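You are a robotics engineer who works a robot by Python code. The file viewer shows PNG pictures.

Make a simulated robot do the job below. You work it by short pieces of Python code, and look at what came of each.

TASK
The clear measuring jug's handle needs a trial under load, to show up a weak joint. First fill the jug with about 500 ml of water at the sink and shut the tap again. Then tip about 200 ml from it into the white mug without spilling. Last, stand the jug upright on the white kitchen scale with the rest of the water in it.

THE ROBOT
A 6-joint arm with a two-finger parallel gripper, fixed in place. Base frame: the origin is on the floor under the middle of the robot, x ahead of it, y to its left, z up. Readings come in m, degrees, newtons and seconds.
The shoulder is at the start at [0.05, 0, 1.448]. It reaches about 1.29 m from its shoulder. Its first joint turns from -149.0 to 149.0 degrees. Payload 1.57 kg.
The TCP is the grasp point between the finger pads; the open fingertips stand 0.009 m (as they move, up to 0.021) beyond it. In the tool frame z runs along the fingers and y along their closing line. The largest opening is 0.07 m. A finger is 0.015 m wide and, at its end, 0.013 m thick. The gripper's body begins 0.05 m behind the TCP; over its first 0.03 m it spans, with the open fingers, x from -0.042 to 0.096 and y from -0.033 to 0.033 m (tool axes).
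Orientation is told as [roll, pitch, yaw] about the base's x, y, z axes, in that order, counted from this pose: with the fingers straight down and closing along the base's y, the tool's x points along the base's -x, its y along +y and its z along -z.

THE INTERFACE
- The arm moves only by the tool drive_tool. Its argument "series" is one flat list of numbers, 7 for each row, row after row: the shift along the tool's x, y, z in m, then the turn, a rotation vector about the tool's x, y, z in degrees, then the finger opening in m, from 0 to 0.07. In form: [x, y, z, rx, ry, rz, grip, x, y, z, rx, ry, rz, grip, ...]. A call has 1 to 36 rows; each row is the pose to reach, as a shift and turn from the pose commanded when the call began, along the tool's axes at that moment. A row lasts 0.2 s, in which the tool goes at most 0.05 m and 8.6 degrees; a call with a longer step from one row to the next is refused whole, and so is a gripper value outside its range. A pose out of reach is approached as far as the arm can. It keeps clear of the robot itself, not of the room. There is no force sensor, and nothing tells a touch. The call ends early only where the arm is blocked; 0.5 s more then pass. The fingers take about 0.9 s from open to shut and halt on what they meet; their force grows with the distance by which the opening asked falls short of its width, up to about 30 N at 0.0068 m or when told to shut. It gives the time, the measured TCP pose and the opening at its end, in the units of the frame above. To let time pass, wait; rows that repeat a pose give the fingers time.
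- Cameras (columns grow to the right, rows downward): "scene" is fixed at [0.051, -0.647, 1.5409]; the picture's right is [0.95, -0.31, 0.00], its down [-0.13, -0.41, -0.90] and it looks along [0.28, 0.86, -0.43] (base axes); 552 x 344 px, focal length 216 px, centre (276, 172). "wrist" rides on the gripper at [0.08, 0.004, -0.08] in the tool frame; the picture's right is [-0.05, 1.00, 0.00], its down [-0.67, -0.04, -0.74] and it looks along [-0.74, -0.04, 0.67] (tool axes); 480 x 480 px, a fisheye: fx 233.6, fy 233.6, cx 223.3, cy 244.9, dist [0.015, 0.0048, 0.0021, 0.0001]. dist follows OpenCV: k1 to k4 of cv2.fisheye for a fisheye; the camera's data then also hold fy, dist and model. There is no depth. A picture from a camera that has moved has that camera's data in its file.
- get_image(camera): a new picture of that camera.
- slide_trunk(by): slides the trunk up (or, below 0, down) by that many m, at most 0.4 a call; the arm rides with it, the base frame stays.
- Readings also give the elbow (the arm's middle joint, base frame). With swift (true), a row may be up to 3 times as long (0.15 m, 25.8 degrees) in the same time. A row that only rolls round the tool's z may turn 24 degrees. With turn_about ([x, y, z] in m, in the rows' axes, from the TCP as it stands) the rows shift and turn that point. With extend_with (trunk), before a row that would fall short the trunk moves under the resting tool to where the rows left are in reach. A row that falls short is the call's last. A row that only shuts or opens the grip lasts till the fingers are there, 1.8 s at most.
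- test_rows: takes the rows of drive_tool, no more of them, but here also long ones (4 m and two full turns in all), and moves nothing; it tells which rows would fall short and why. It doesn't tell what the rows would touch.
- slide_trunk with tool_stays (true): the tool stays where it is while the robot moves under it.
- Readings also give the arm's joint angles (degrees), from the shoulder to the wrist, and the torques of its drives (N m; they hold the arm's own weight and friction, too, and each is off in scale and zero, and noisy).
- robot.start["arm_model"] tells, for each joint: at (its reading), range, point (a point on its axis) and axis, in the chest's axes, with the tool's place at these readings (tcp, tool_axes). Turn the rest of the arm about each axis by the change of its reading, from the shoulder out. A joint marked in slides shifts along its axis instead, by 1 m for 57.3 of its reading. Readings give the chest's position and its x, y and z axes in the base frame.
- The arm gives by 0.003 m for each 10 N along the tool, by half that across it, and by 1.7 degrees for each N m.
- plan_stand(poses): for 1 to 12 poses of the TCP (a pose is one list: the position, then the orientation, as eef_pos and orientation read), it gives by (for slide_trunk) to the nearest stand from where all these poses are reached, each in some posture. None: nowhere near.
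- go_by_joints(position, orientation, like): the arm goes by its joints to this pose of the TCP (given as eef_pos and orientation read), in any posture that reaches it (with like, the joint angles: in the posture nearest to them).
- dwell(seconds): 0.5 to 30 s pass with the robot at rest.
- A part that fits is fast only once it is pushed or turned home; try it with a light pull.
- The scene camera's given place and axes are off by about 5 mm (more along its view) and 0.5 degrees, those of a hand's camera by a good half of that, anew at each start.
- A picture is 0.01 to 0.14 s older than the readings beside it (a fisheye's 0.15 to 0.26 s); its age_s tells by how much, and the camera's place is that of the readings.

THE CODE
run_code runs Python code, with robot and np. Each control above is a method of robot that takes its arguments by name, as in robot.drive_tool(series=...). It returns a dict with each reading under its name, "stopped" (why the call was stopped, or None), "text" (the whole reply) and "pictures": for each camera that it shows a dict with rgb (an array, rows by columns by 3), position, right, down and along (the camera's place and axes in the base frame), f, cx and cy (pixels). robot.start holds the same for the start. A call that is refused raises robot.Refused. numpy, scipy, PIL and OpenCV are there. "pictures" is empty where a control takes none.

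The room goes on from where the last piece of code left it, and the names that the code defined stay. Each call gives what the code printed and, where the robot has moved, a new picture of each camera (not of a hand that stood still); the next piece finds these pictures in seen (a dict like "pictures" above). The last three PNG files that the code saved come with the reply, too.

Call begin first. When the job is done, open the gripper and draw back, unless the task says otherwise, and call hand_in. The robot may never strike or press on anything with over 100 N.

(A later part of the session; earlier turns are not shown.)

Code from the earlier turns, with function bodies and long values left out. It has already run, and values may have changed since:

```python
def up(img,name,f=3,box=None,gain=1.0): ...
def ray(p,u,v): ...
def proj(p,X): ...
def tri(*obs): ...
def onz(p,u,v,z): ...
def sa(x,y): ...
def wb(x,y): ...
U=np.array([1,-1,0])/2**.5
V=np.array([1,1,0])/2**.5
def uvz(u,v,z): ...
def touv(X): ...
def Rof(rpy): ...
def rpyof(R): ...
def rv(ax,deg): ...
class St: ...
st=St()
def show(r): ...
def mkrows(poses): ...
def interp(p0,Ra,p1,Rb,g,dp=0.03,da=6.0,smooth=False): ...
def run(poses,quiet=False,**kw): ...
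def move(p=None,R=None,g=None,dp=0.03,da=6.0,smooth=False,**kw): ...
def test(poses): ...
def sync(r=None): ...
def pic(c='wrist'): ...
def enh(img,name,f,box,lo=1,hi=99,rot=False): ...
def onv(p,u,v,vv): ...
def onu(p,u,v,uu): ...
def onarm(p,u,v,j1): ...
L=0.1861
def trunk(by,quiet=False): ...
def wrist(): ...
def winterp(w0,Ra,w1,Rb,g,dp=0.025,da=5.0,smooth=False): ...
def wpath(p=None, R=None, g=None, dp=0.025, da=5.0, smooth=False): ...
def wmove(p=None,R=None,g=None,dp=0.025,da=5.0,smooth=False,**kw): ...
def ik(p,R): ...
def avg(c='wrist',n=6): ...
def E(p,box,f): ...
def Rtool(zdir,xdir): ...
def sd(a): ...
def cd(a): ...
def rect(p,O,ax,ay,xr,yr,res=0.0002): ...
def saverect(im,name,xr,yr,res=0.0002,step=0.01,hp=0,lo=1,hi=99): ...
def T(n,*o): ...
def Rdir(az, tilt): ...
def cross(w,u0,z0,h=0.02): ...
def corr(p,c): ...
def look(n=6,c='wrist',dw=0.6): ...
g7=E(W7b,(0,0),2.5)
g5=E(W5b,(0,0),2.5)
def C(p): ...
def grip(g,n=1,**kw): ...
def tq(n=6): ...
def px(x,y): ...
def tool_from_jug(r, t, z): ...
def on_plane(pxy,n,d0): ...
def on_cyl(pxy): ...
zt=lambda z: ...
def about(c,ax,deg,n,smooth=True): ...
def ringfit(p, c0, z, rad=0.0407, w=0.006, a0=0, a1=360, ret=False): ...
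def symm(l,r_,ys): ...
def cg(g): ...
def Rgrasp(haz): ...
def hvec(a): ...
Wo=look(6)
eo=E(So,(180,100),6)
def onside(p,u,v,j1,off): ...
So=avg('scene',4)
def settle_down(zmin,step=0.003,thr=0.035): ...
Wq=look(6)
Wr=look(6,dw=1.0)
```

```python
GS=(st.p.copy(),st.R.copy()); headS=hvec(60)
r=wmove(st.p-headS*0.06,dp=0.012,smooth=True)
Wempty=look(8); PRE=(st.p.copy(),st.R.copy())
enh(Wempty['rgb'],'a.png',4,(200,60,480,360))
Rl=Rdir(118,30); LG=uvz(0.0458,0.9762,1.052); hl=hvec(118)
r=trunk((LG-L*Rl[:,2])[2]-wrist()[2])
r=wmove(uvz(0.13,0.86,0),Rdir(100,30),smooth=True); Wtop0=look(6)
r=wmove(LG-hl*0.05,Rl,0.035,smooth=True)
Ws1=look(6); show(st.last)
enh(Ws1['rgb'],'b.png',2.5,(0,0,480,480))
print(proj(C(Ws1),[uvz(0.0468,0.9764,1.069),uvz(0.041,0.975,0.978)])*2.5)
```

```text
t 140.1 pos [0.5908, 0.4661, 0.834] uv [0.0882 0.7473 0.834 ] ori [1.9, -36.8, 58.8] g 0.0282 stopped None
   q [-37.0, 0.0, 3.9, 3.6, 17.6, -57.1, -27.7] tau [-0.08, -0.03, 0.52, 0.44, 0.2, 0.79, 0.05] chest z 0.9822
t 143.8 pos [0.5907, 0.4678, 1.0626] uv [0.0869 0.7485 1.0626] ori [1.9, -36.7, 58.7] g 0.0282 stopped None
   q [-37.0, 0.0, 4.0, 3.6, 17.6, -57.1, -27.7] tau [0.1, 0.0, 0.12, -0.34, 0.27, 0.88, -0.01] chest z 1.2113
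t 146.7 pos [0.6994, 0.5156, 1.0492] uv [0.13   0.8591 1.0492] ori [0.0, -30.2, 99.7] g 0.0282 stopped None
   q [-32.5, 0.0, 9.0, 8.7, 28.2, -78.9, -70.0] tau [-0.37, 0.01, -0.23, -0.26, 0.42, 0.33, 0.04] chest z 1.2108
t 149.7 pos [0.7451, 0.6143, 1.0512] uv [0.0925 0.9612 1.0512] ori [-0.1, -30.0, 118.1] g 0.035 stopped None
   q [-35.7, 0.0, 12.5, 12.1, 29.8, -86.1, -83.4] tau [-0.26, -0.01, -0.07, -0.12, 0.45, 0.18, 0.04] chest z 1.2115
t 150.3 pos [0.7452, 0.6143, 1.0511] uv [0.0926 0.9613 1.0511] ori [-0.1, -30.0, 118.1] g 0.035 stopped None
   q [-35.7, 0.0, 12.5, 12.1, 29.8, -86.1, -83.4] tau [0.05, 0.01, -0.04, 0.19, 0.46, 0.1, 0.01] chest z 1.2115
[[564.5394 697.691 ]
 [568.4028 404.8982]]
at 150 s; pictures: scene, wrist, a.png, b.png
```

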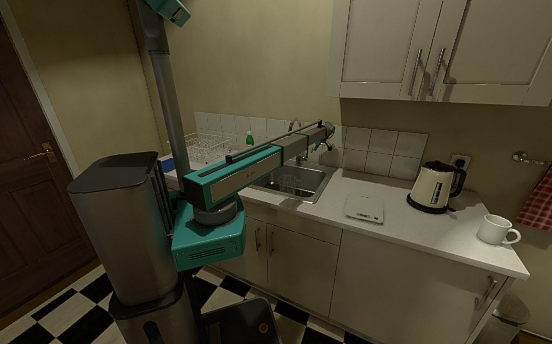

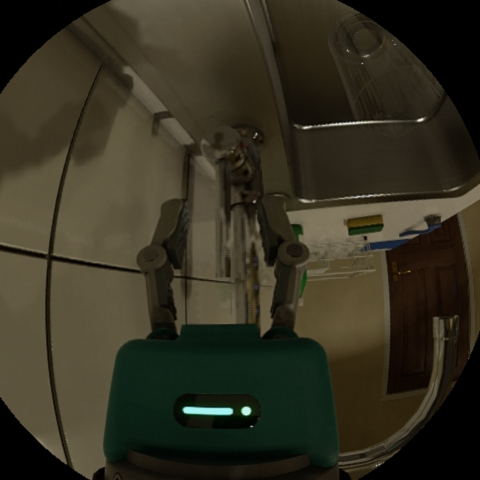

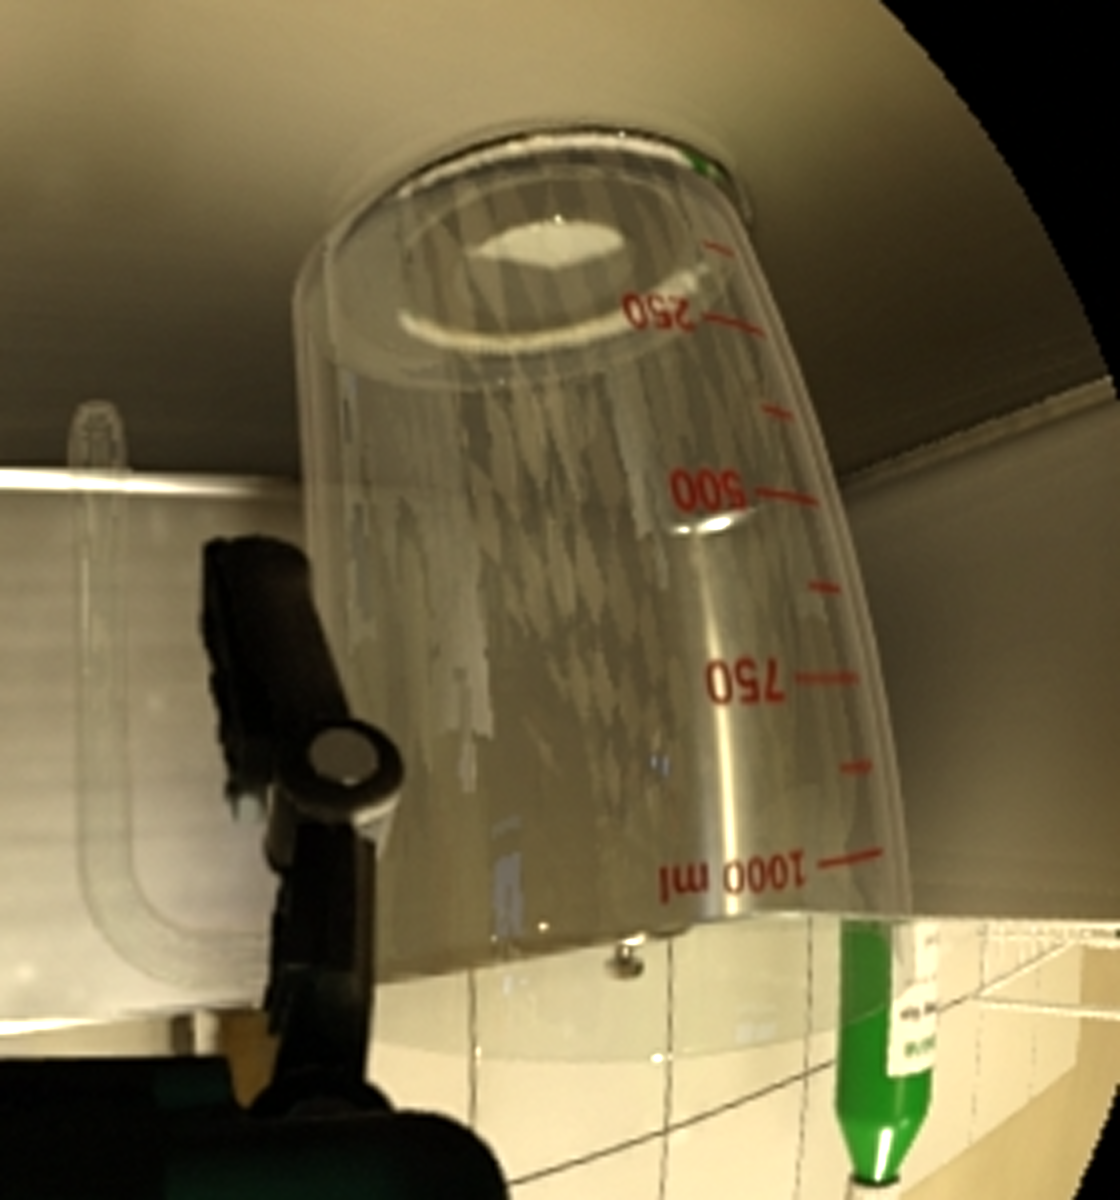

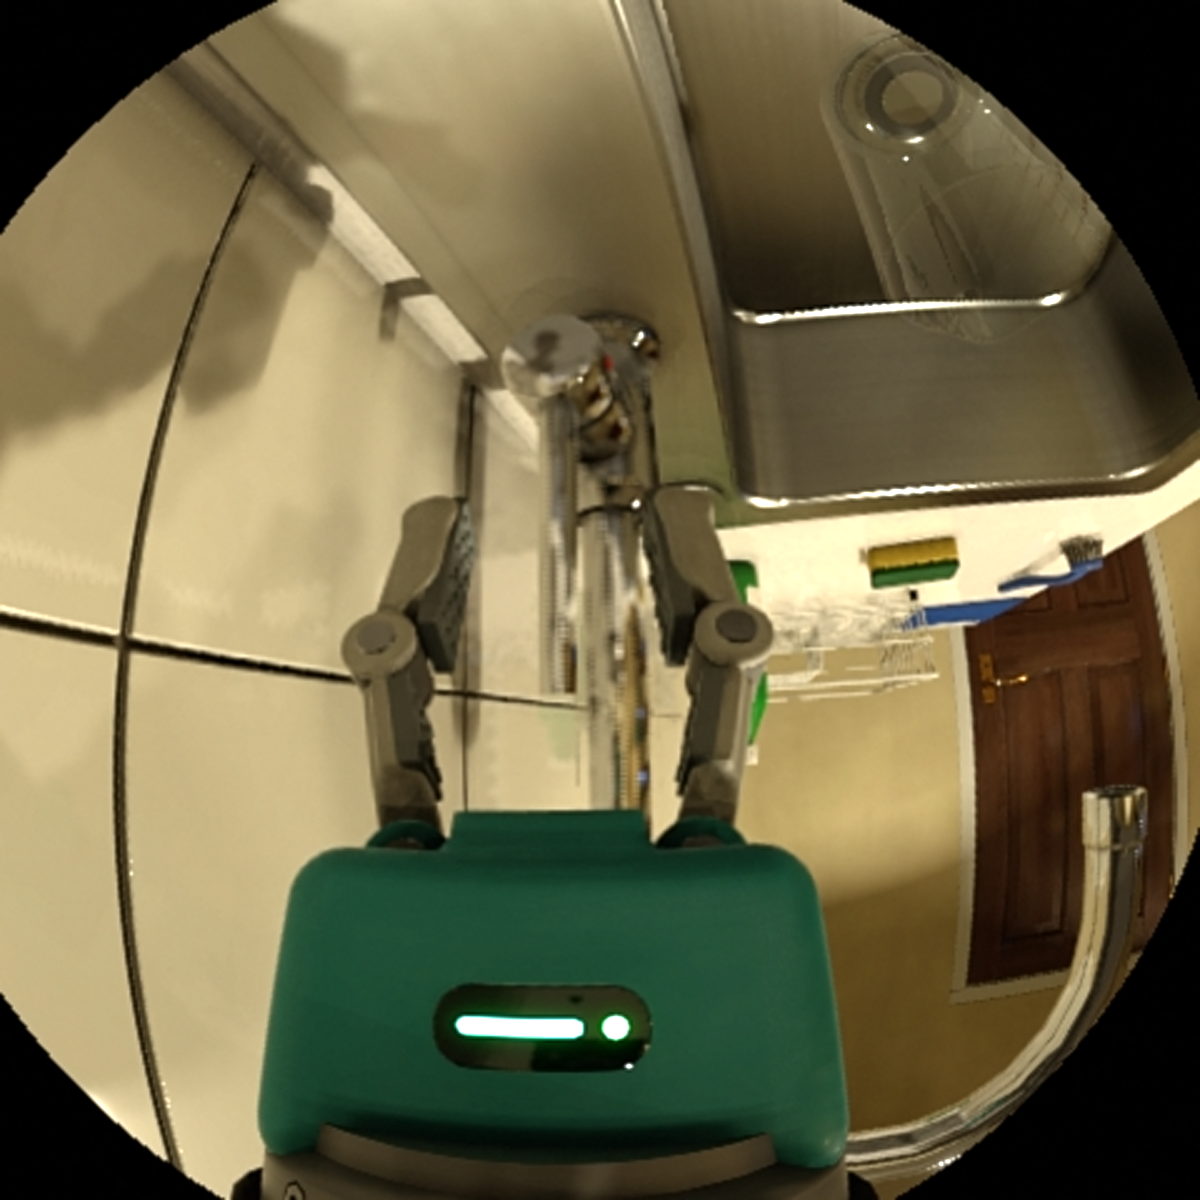

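```python
r=wmove(LG+V*0.0005,dp=0.01,smooth=True)
Ws2=look(4)
r=run([(st.p,st.R,g) for g in (0.025,0.018,0.013,0.009,0.006,0.006)])
Ws3=look(6); print(tq(3)); show(st.last)
enh(Ws2['rgb'],'a.png',4,(130,60,330,340));enh(Ws3['rgb'],'b.png',2.5,(0,0,480,480))
```

```text
t 152.2 pos [0.722, 0.657, 1.0501] uv [0.046  0.9751 1.0501] ori [-0.1, -29.9, 118.0] g 0.035 stopped None
   q [-38.8, 0.0, 12.7, 12.4, 29.5, -84.6, -80.6] tau [0.12, 0.0, -0.22, 0.07, 0.49, 0.2, 0.02] chest z 1.2115
t 155.2 pos [0.7236, 0.6571, 1.0505] uv [0.047  0.9763 1.0505] ori [-0.2, -29.9, 118.1] g 0.0116 stopped None
   q [-38.8, 0.0, 12.7, 12.4, 29.4, -84.5, -80.7] tau [-0.49, 0.01, -4.25, -3.95, 0.3, -0.83, 0.02] chest z 1.2115
(array([ -0.5967,   0.0167,  -3.85  ,  -3.66  ,   0.31  ,  -0.7667,   0.0167,  -0.2   , -29.9   , 118.1   ]), array([0.0525, 0.0047, 0.1883, 0.1715, 0.0216, 0.0189, 0.0125, 0.    , 0.    , 0.    ]))
t 157.3 pos [0.7235, 0.657, 1.0504] uv [0.047  0.9762 1.0504] ori [-0.2, -29.9, 118.1] g 0.0116 stopped None
   q [-38.8, 0.0, 12.7, 12.4, 29.4, -84.4, -80.7] tau [-0.57, 0.01, -3.83, -3.42, 0.34, -0.74, 0.0] chest z 1.2115
at 157 s; pictures: scene, wrist, a.png, b.png
```

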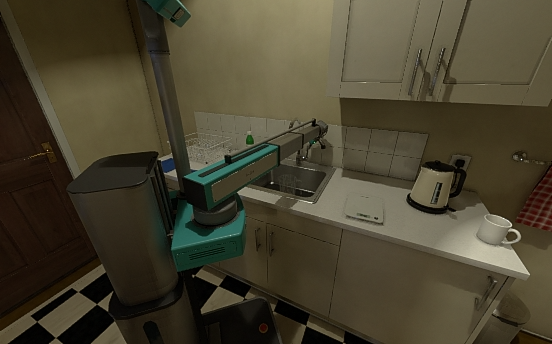

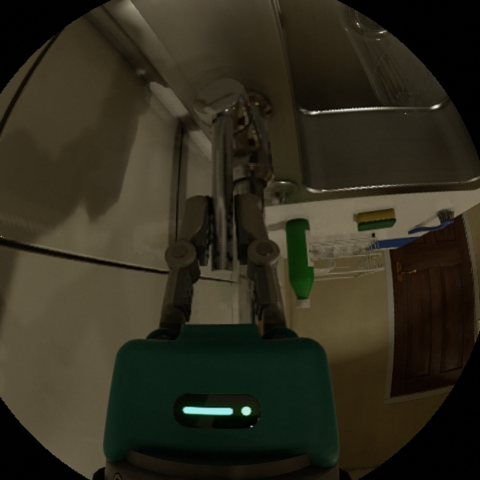

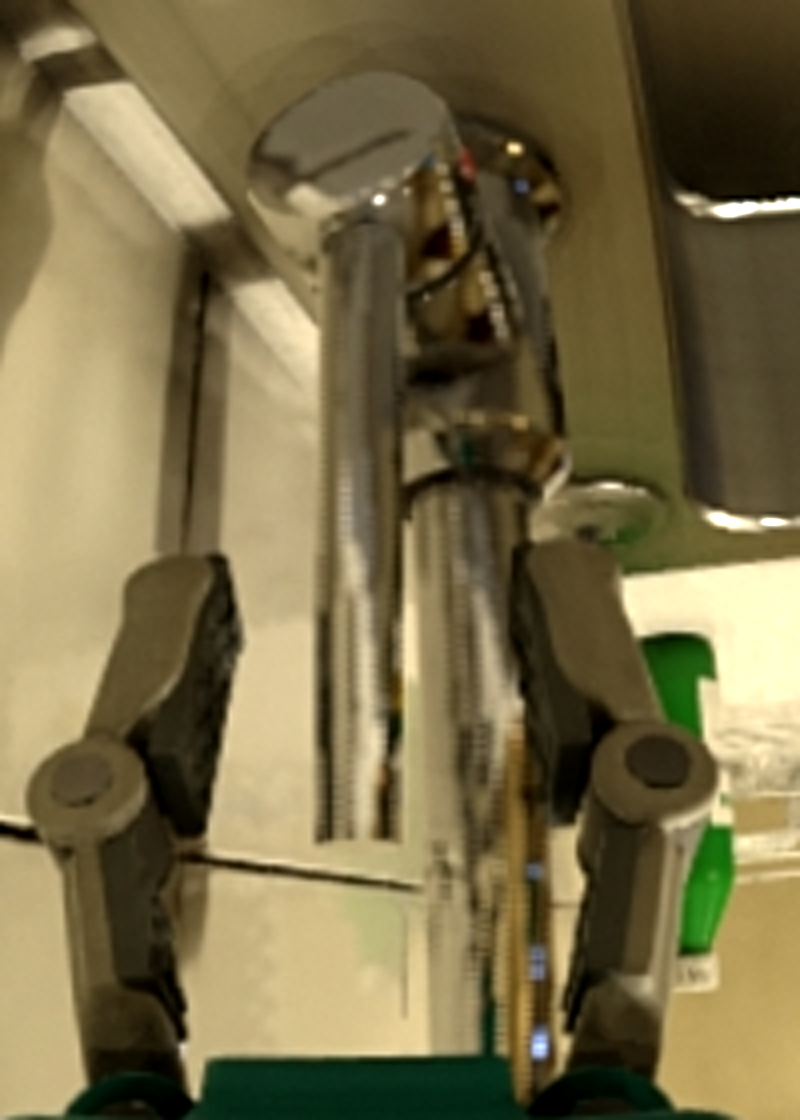

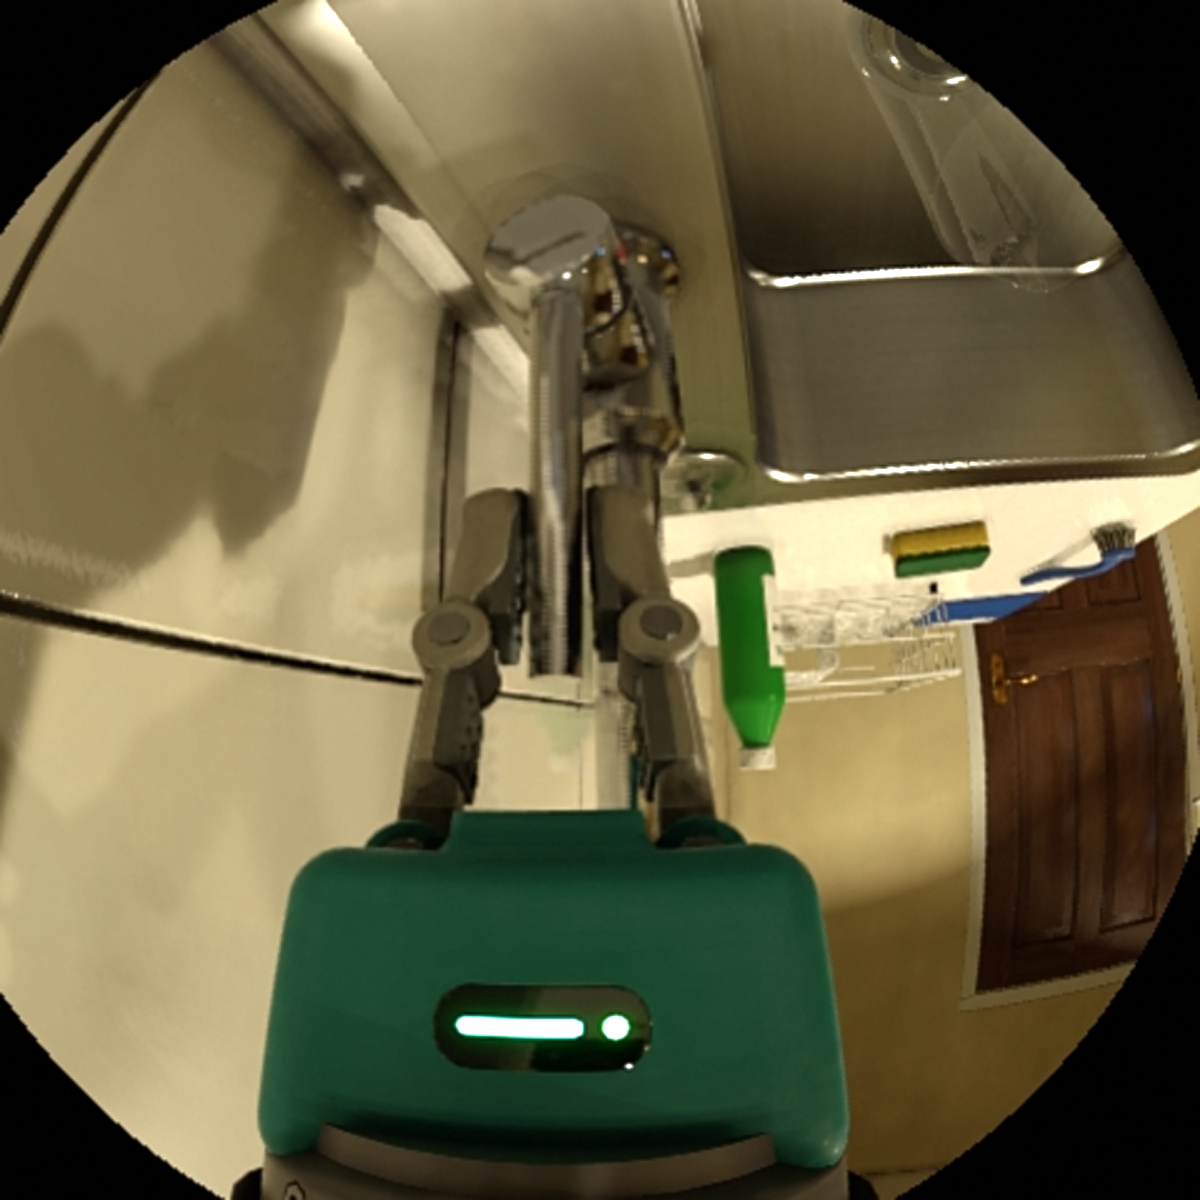

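```python
def forces(n=2):
    m,_=tq(n); print('  pos',touv(st.last['eef_pos']),'cmd',touv(st.p),'g',st.last['grip_width'],'j1 %.2f slides %.2f %.2f j5 %.2f j6 %.2f j7 %.2f'%(m[0],m[2],m[3],m[4],m[5],m[6]),'t',st.last['time']); return m
r=wmove(st.p+V*0.0008,quiet=True); forces()
LC=(st.p.copy(),st.R.copy())
r=wmove(st.p+U*0.003,dp=0.0015,quiet=True); forces()
Ws4=look(1,dw=0)
enh(Ws4['rgb'],'b.png',2.5,(0,0,480,480))
```

```text
pos [0.047  0.9762 1.0504] cmd [0.0458 0.9775 1.0522] g 0.0116 j1 -1.52 slides -1.95 -2.03 j5 0.56 j6 -0.36 j7 0.02 t 158.7
  pos [0.047  0.9762 1.0504] cmd [0.0488 0.9775 1.0522] g 0.0116 j1 2.94 slides 0.36 0.48 j5 0.10 j6 0.26 j7 -0.01 t 160.3
at 160 s; pictures: scene, wrist, b.png
```

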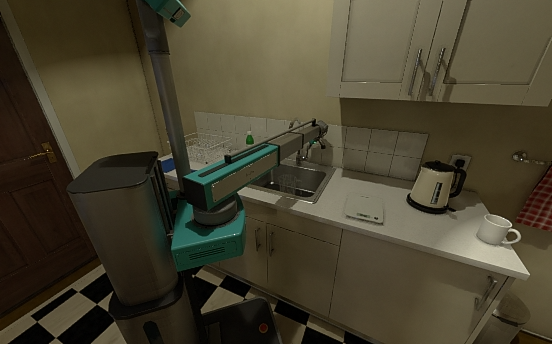

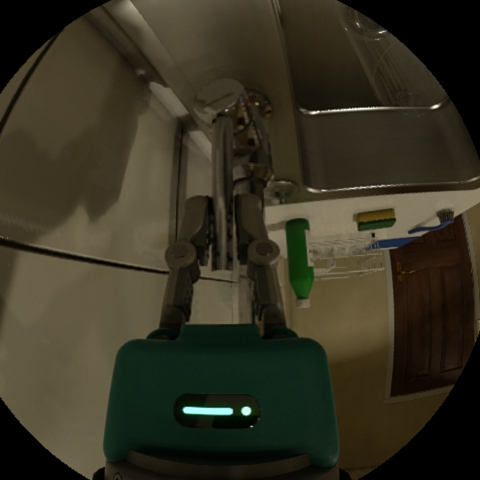

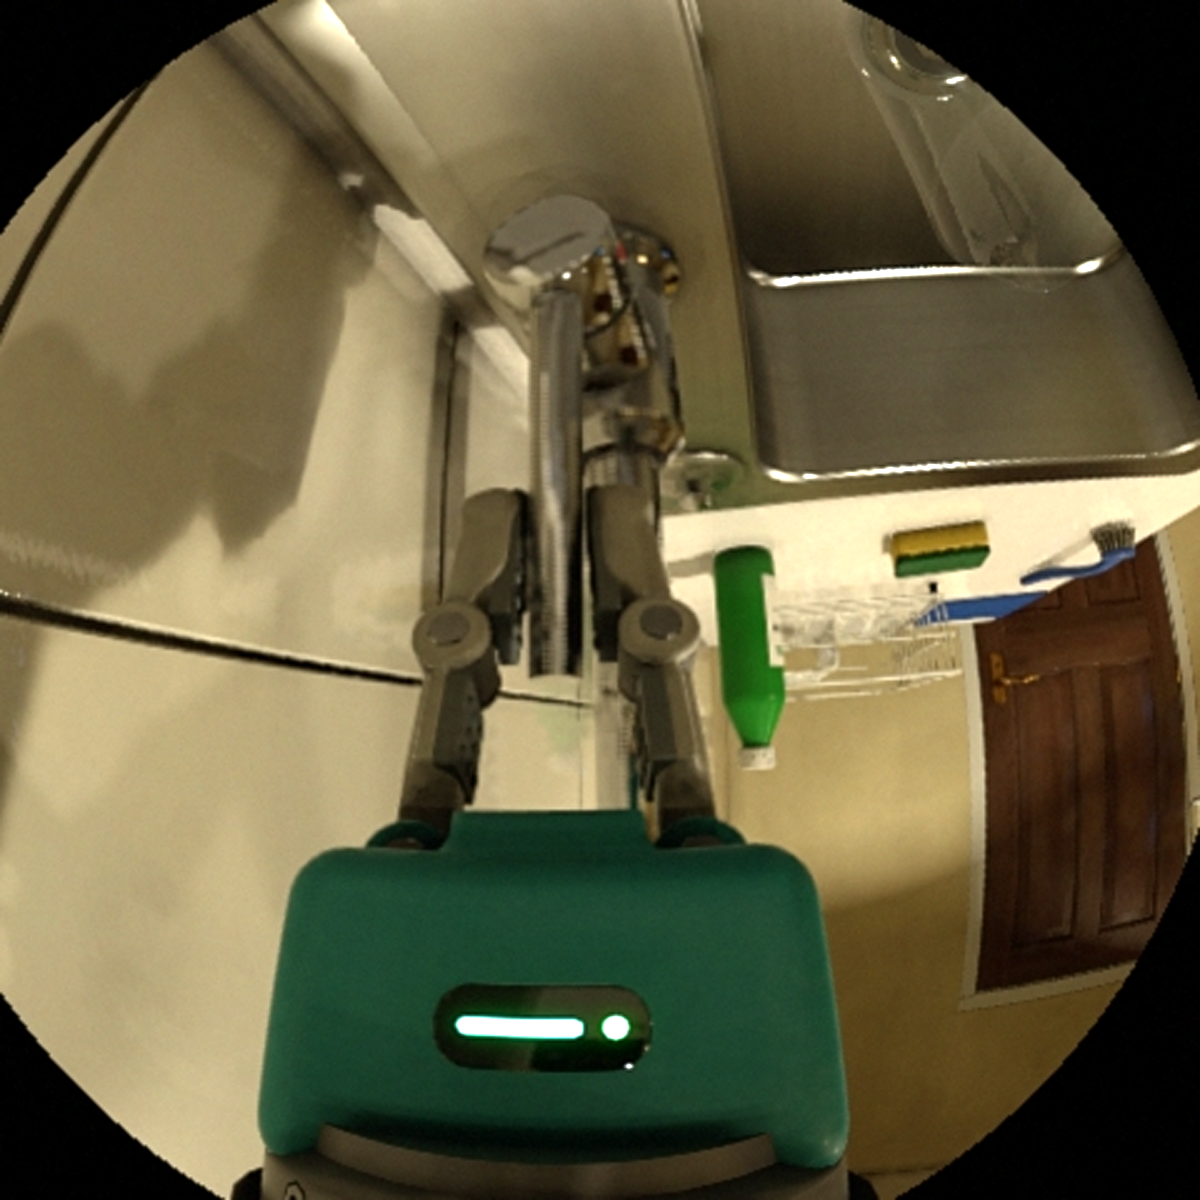

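```python
r=wmove(st.p+U*0.0025,dp=0.0015,quiet=True); forces()
Ws5=look(1,dw=0)
enh(Ws5['rgb'],'b.png',2.5,(0,0,480,480))
```

```text
pos [0.0471 0.9762 1.0504] cmd [0.0513 0.9775 1.0522] g 0.0116 j1 5.88 slides 1.44 1.21 j5 -0.17 j6 0.57 j7 -0.02 t 161.8
at 162 s; pictures: scene, wrist, b.png
```

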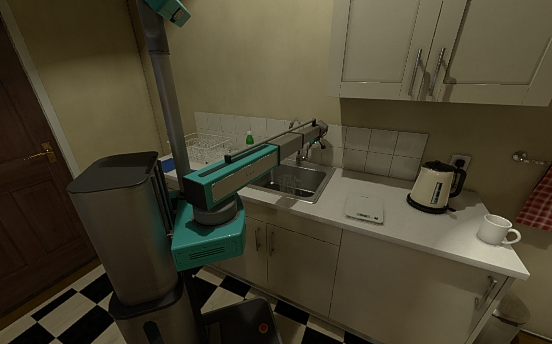

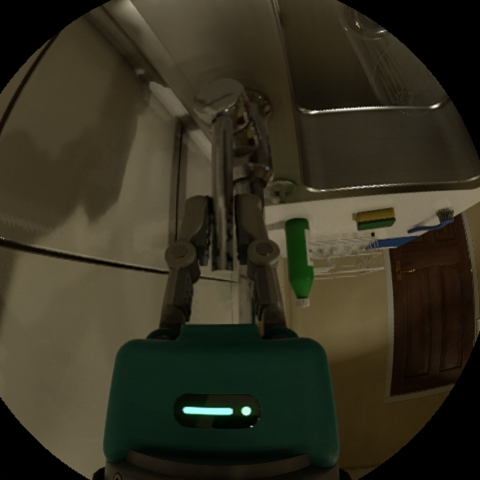

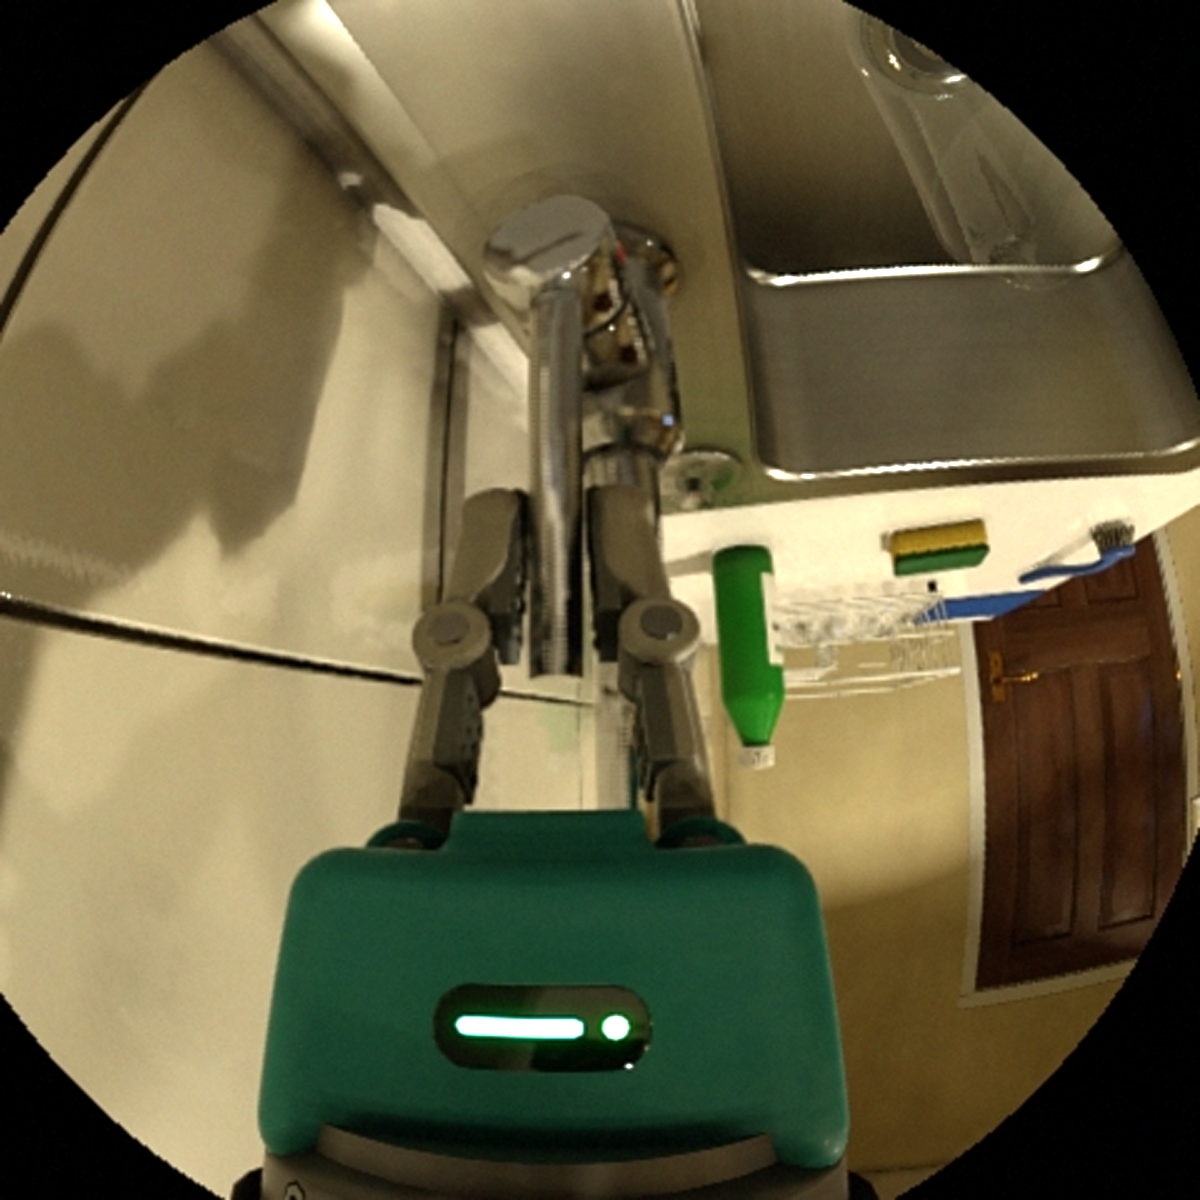

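```python
WZ=wrist()[2]
def lever_pose(p,g=None,az=118):
    a=np.degrees(np.arccos((WZ-p[2])/L)); return (np.array(p),Rdir(az,a),st.g if g is None else g)
r=run([lever_pose(uvz(0.0523,0.9773,1.0505)),lever_pose(uvz(0.0533,0.9772,1.049))],quiet=True); forces()
Ws6=look(1,dw=0)
enh(Ws6['rgb'],'b.png',2.5,(0,0,480,480))
```

```text
pos [0.047  0.976  1.0502] cmd [0.0533 0.9772 1.049 ] g 0.0116 j1 11.10 slides -4.29 -4.04 j5 -2.60 j6 -1.00 j7 0.01 t 163.5
at 163 s; pictures: scene, wrist, b.png
```

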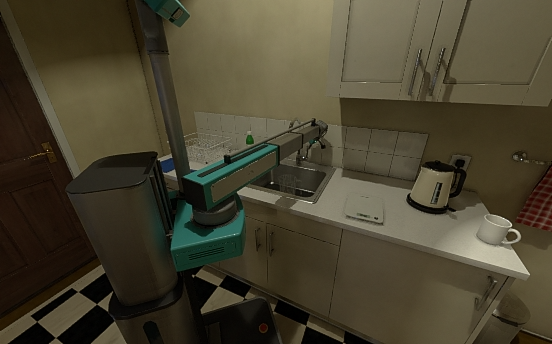

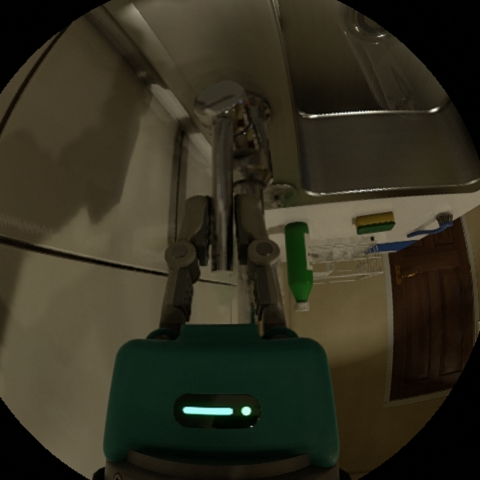

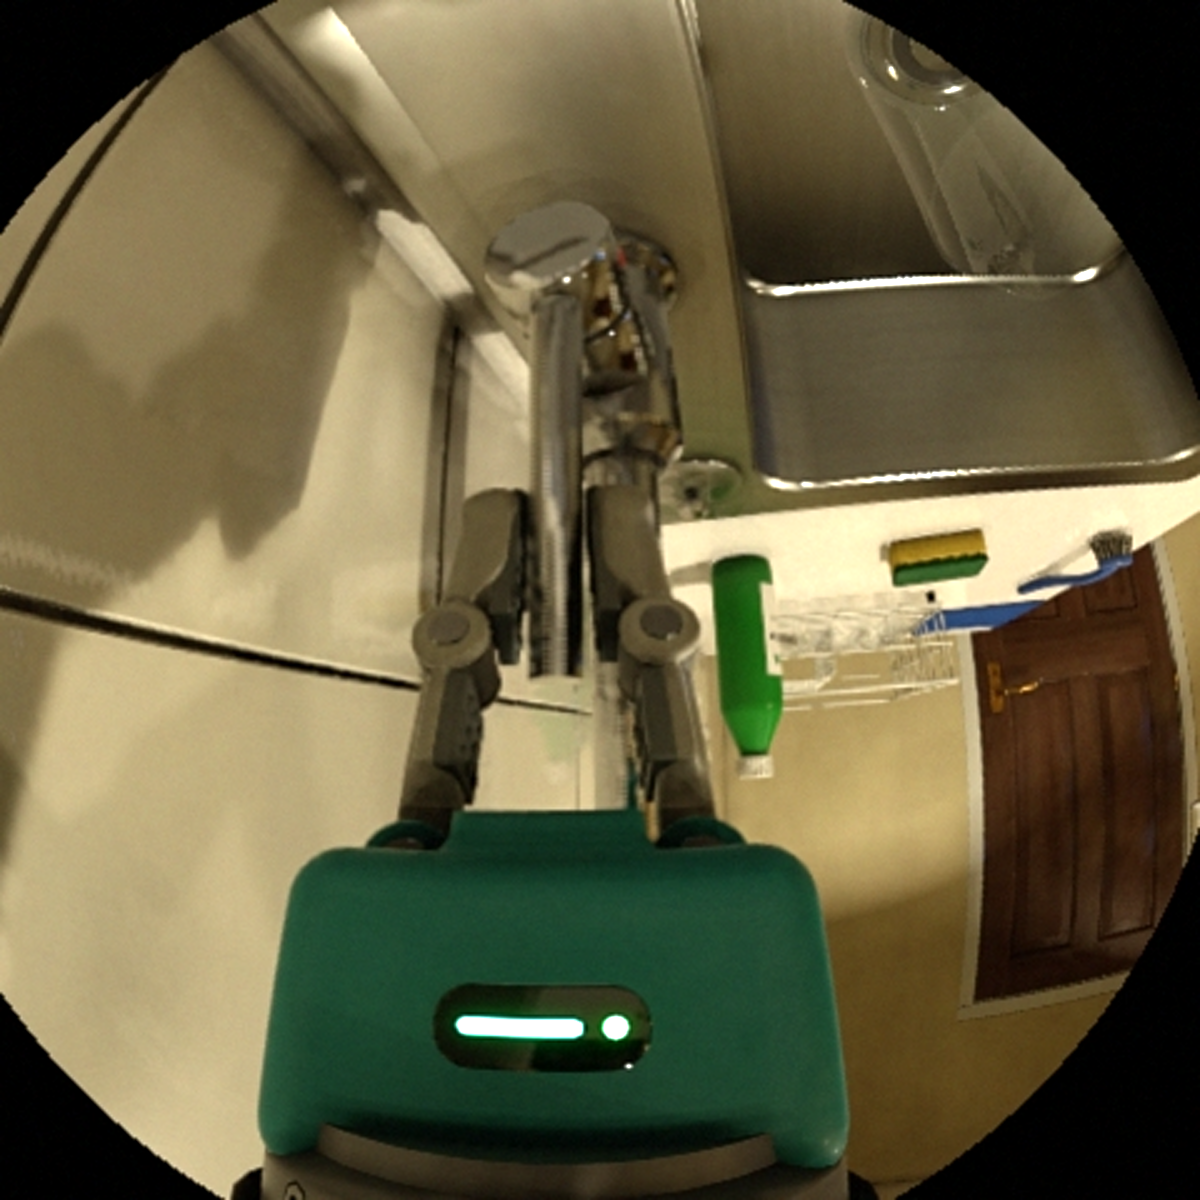

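```python
r=run([lever_pose(uvz(0.050,0.9775,1.0505)),lever_pose(uvz(0.0468,0.9775,1.0515))],quiet=True); forces()
r=run([lever_pose(uvz(0.0468,0.976,1.0515)),lever_pose(uvz(0.0468,0.974,1.0515))],quiet=True); forces()
Ws7=look(1,dw=0)
enh(Ws7['rgb'],'b.png',2.5,(0,0,480,480))
```

```text
pos [0.0472 0.9759 1.0501] cmd [0.0468 0.9775 1.0515] g 0.0116 j1 0.27 slides -1.15 -1.18 j5 0.19 j6 -0.40 j7 -0.01 t 165.2
  pos [0.047  0.9759 1.0498] cmd [0.0468 0.974  1.0515] g 0.0116 j1 1.06 slides -7.72 -7.53 j5 -0.21 j6 -1.86 j7 0.10 t 167.0
at 167 s; pictures: scene, wrist, b.png
```

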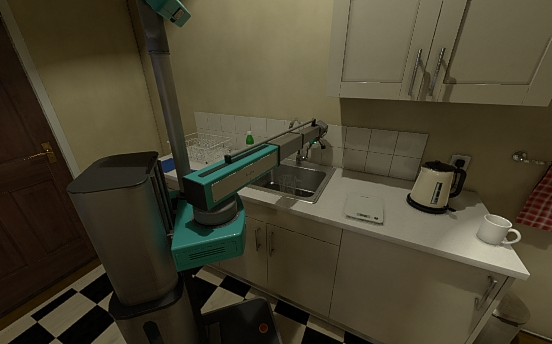

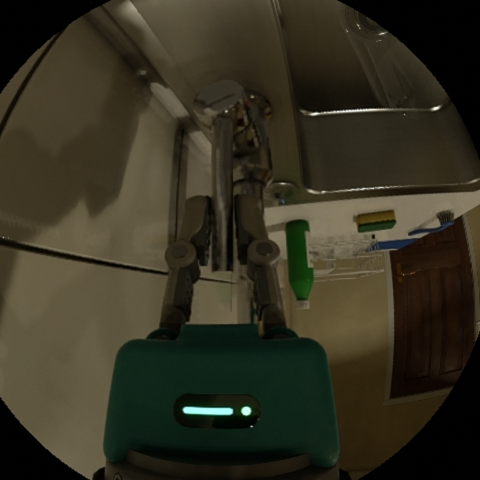

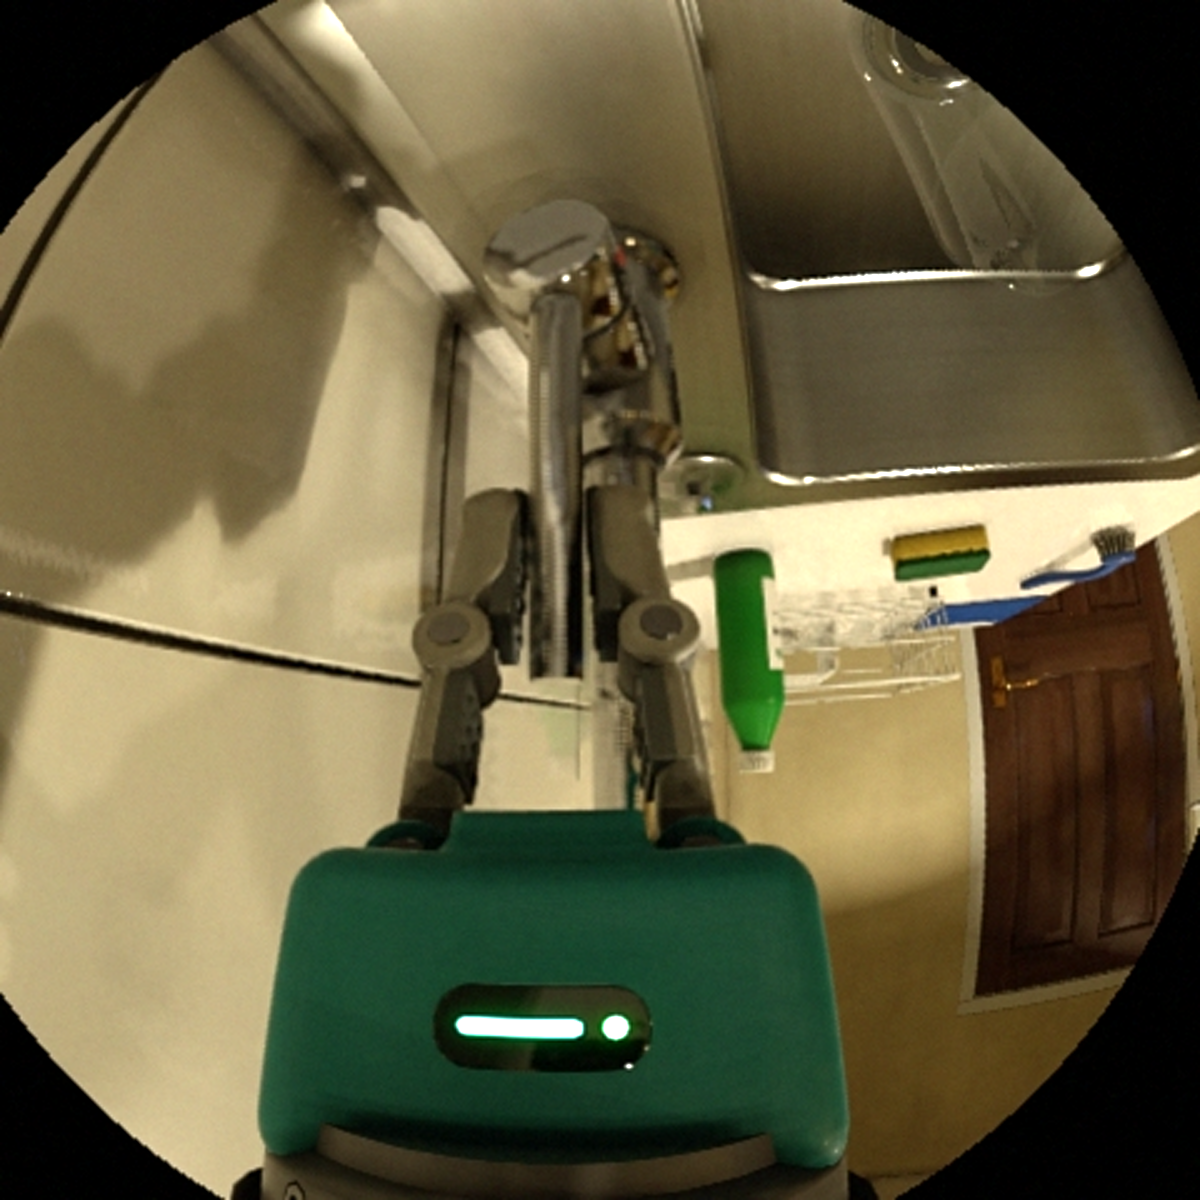

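```python
r=run([lever_pose(uvz(0.0468,0.9775,1.0515))],quiet=True)
r=run([lever_pose(uvz(0.0468,0.9775,1.0515),g) for g in (0.012,0.018,0.018)],quiet=True); forces()
Wcage0=look(4)
for v in (0.9735,0.9715,0.9695):
    r=run([lever_pose(uvz(0.0468,v,1.0515))],quiet=True); m=forces()
    if abs(m[2])>7: break
Ws8=look(1,dw=0)
enh(Ws8['rgb'],'b.png',2.5,(0,0,480,480))
```

```text
pos [0.0472 0.976  1.0495] cmd [0.0468 0.9775 1.0515] g 0.0175 j1 -0.02 slides -0.01 0.07 j5 0.46 j6 0.14 j7 0.00 t 169.4
  pos [0.0473 0.974  1.0496] cmd [0.0468 0.9735 1.0515] g 0.0175 j1 -0.07 slides 0.06 -0.02 j5 0.46 j6 0.14 j7 0.01 t 171.6
  pos [0.0473 0.9733 1.0494] cmd [0.0468 0.9715 1.0515] g 0.018 j1 0.15 slides -3.46 -3.27 j5 0.38 j6 -0.67 j7 0.03 t 172.9
  pos [0.0472 0.9726 1.0496] cmd [0.0468 0.9695 1.0515] g 0.0185 j1 -0.20 slides -7.25 -6.88 j5 0.27 j6 -1.63 j7 0.07 t 174.4
at 174 s; pictures: scene, wrist, b.png
```

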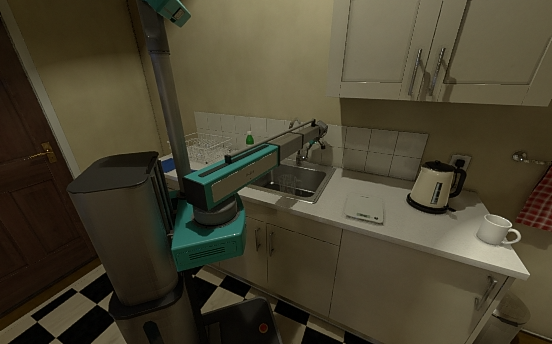

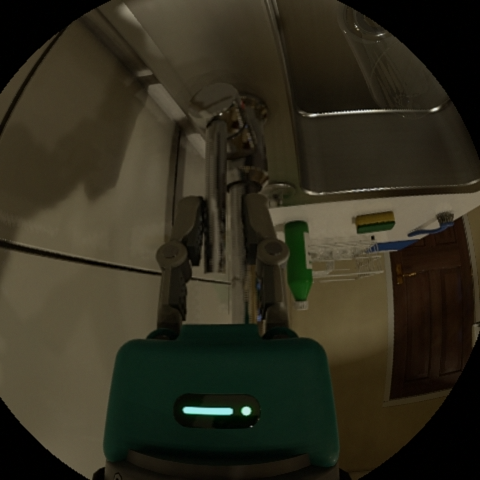

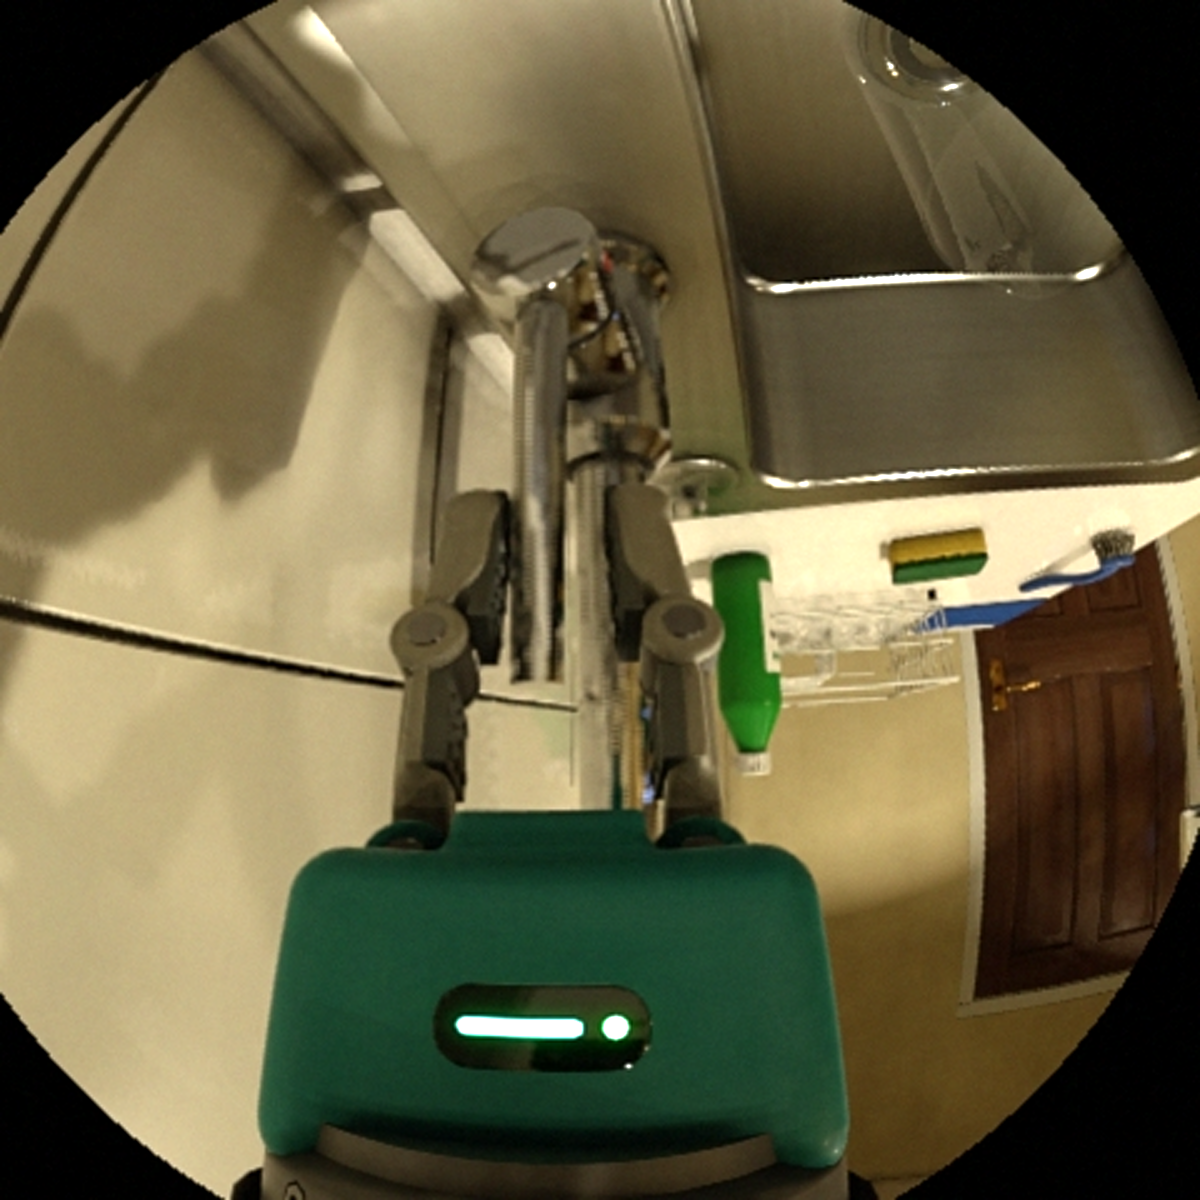

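```python
r=run([lever_pose(uvz(0.0468,0.9678,1.0515))],quiet=True); m=forces()
r=run([lever_pose(uvz(0.0468,0.973,1.0515)),lever_pose(uvz(0.0468,0.9775,1.0515))],quiet=True); m=forces()
Wcage1=look(4)
d=np.concatenate([Wcage0['rgb'][60:300,160:300],Wcage1['rgb'][60:300,160:300]],1)
enh(d,'a.png',4,(0,0,280,240))
```

```text
pos [0.0476 0.9715 1.0495] cmd [0.0468 0.9678 1.0515] g 0.0185 j1 0.17 slides -8.47 -8.05 j5 0.19 j6 -1.94 j7 0.08 t 175.8
  pos [0.0468 0.9762 1.0496] cmd [0.0468 0.9775 1.0515] g 0.0177 j1 -0.04 slides 0.24 -0.17 j5 0.46 j6 0.13 j7 0.01 t 178.0
at 180 s; pictures: scene, wrist, a.png
```

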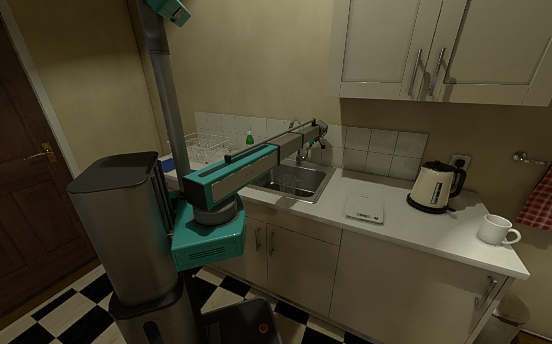

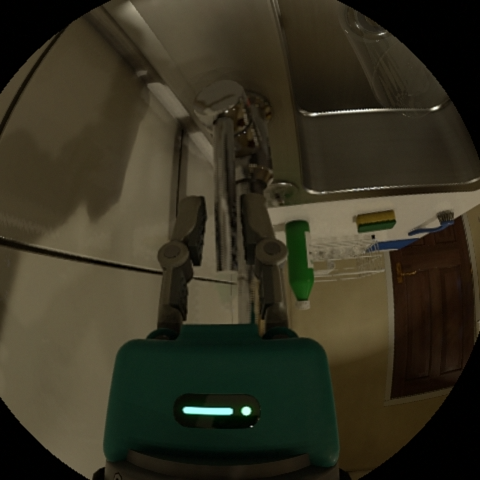

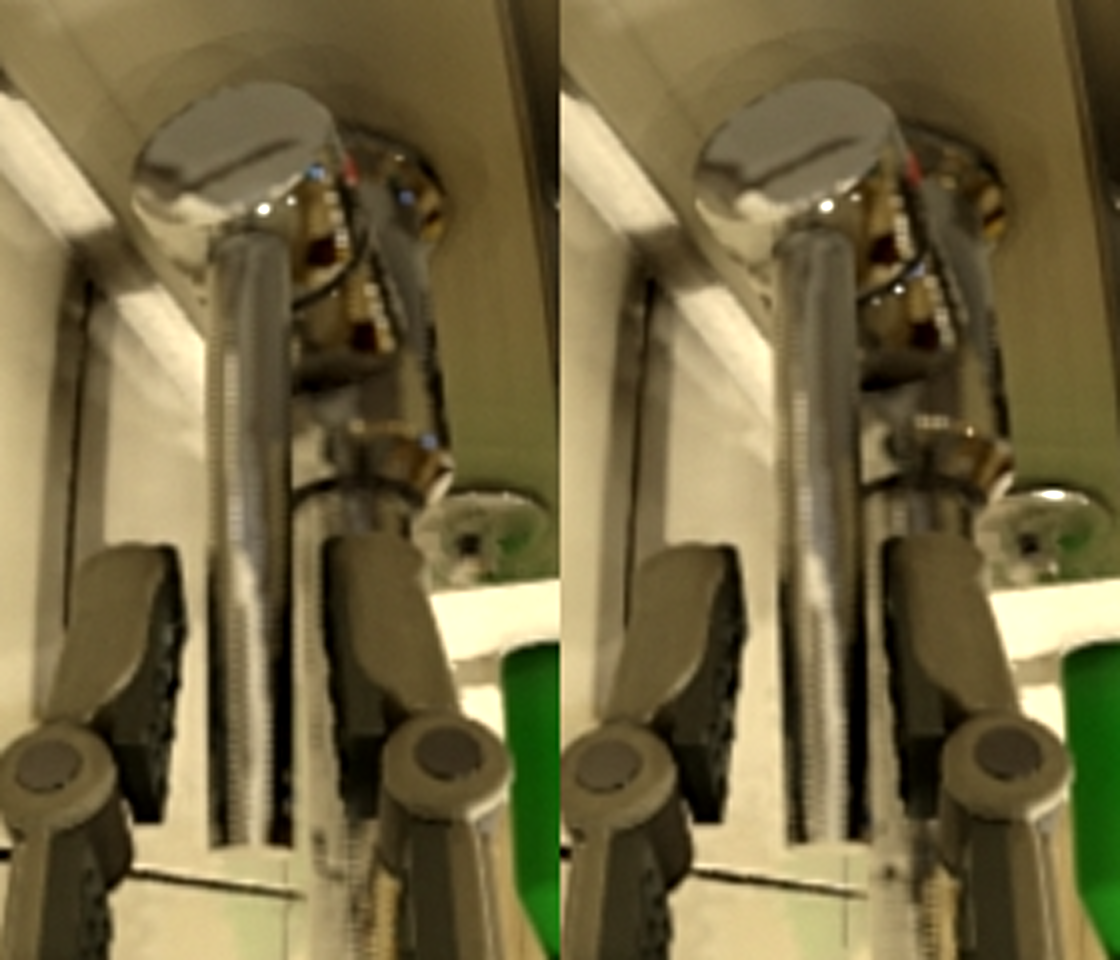

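```python
def lever_to(u,v,z=1.0515,dp=0.004,az=118):
    p1=uvz(u,v,z); n=max(1,int(np.ceil(np.linalg.norm(p1-st.p)/dp)))
    return [lever_pose(st.p+(p1-st.p)*i/n,az=az) for i in range(1,n+1)]
r=run(lever_to(0.0468,0.961),quiet=True); m=forces(1)
Ws9=look(1,dw=0); S9=pic('scene')
enh(Ws9['rgb'],'b.png',2.5,(0,0,480,480)); enh(S9['rgb'],'a.png',8,(240,110,340,210))
```

```text
pos [0.048  0.9634 1.0488] cmd [0.0468 0.961  1.0515] g 0.0188 j1 -0.24 slides -7.61 -7.34 j5 0.18 j6 -1.81 j7 0.08 t 184.3
at 185 s; pictures: scene, wrist, b.png, a.png
```

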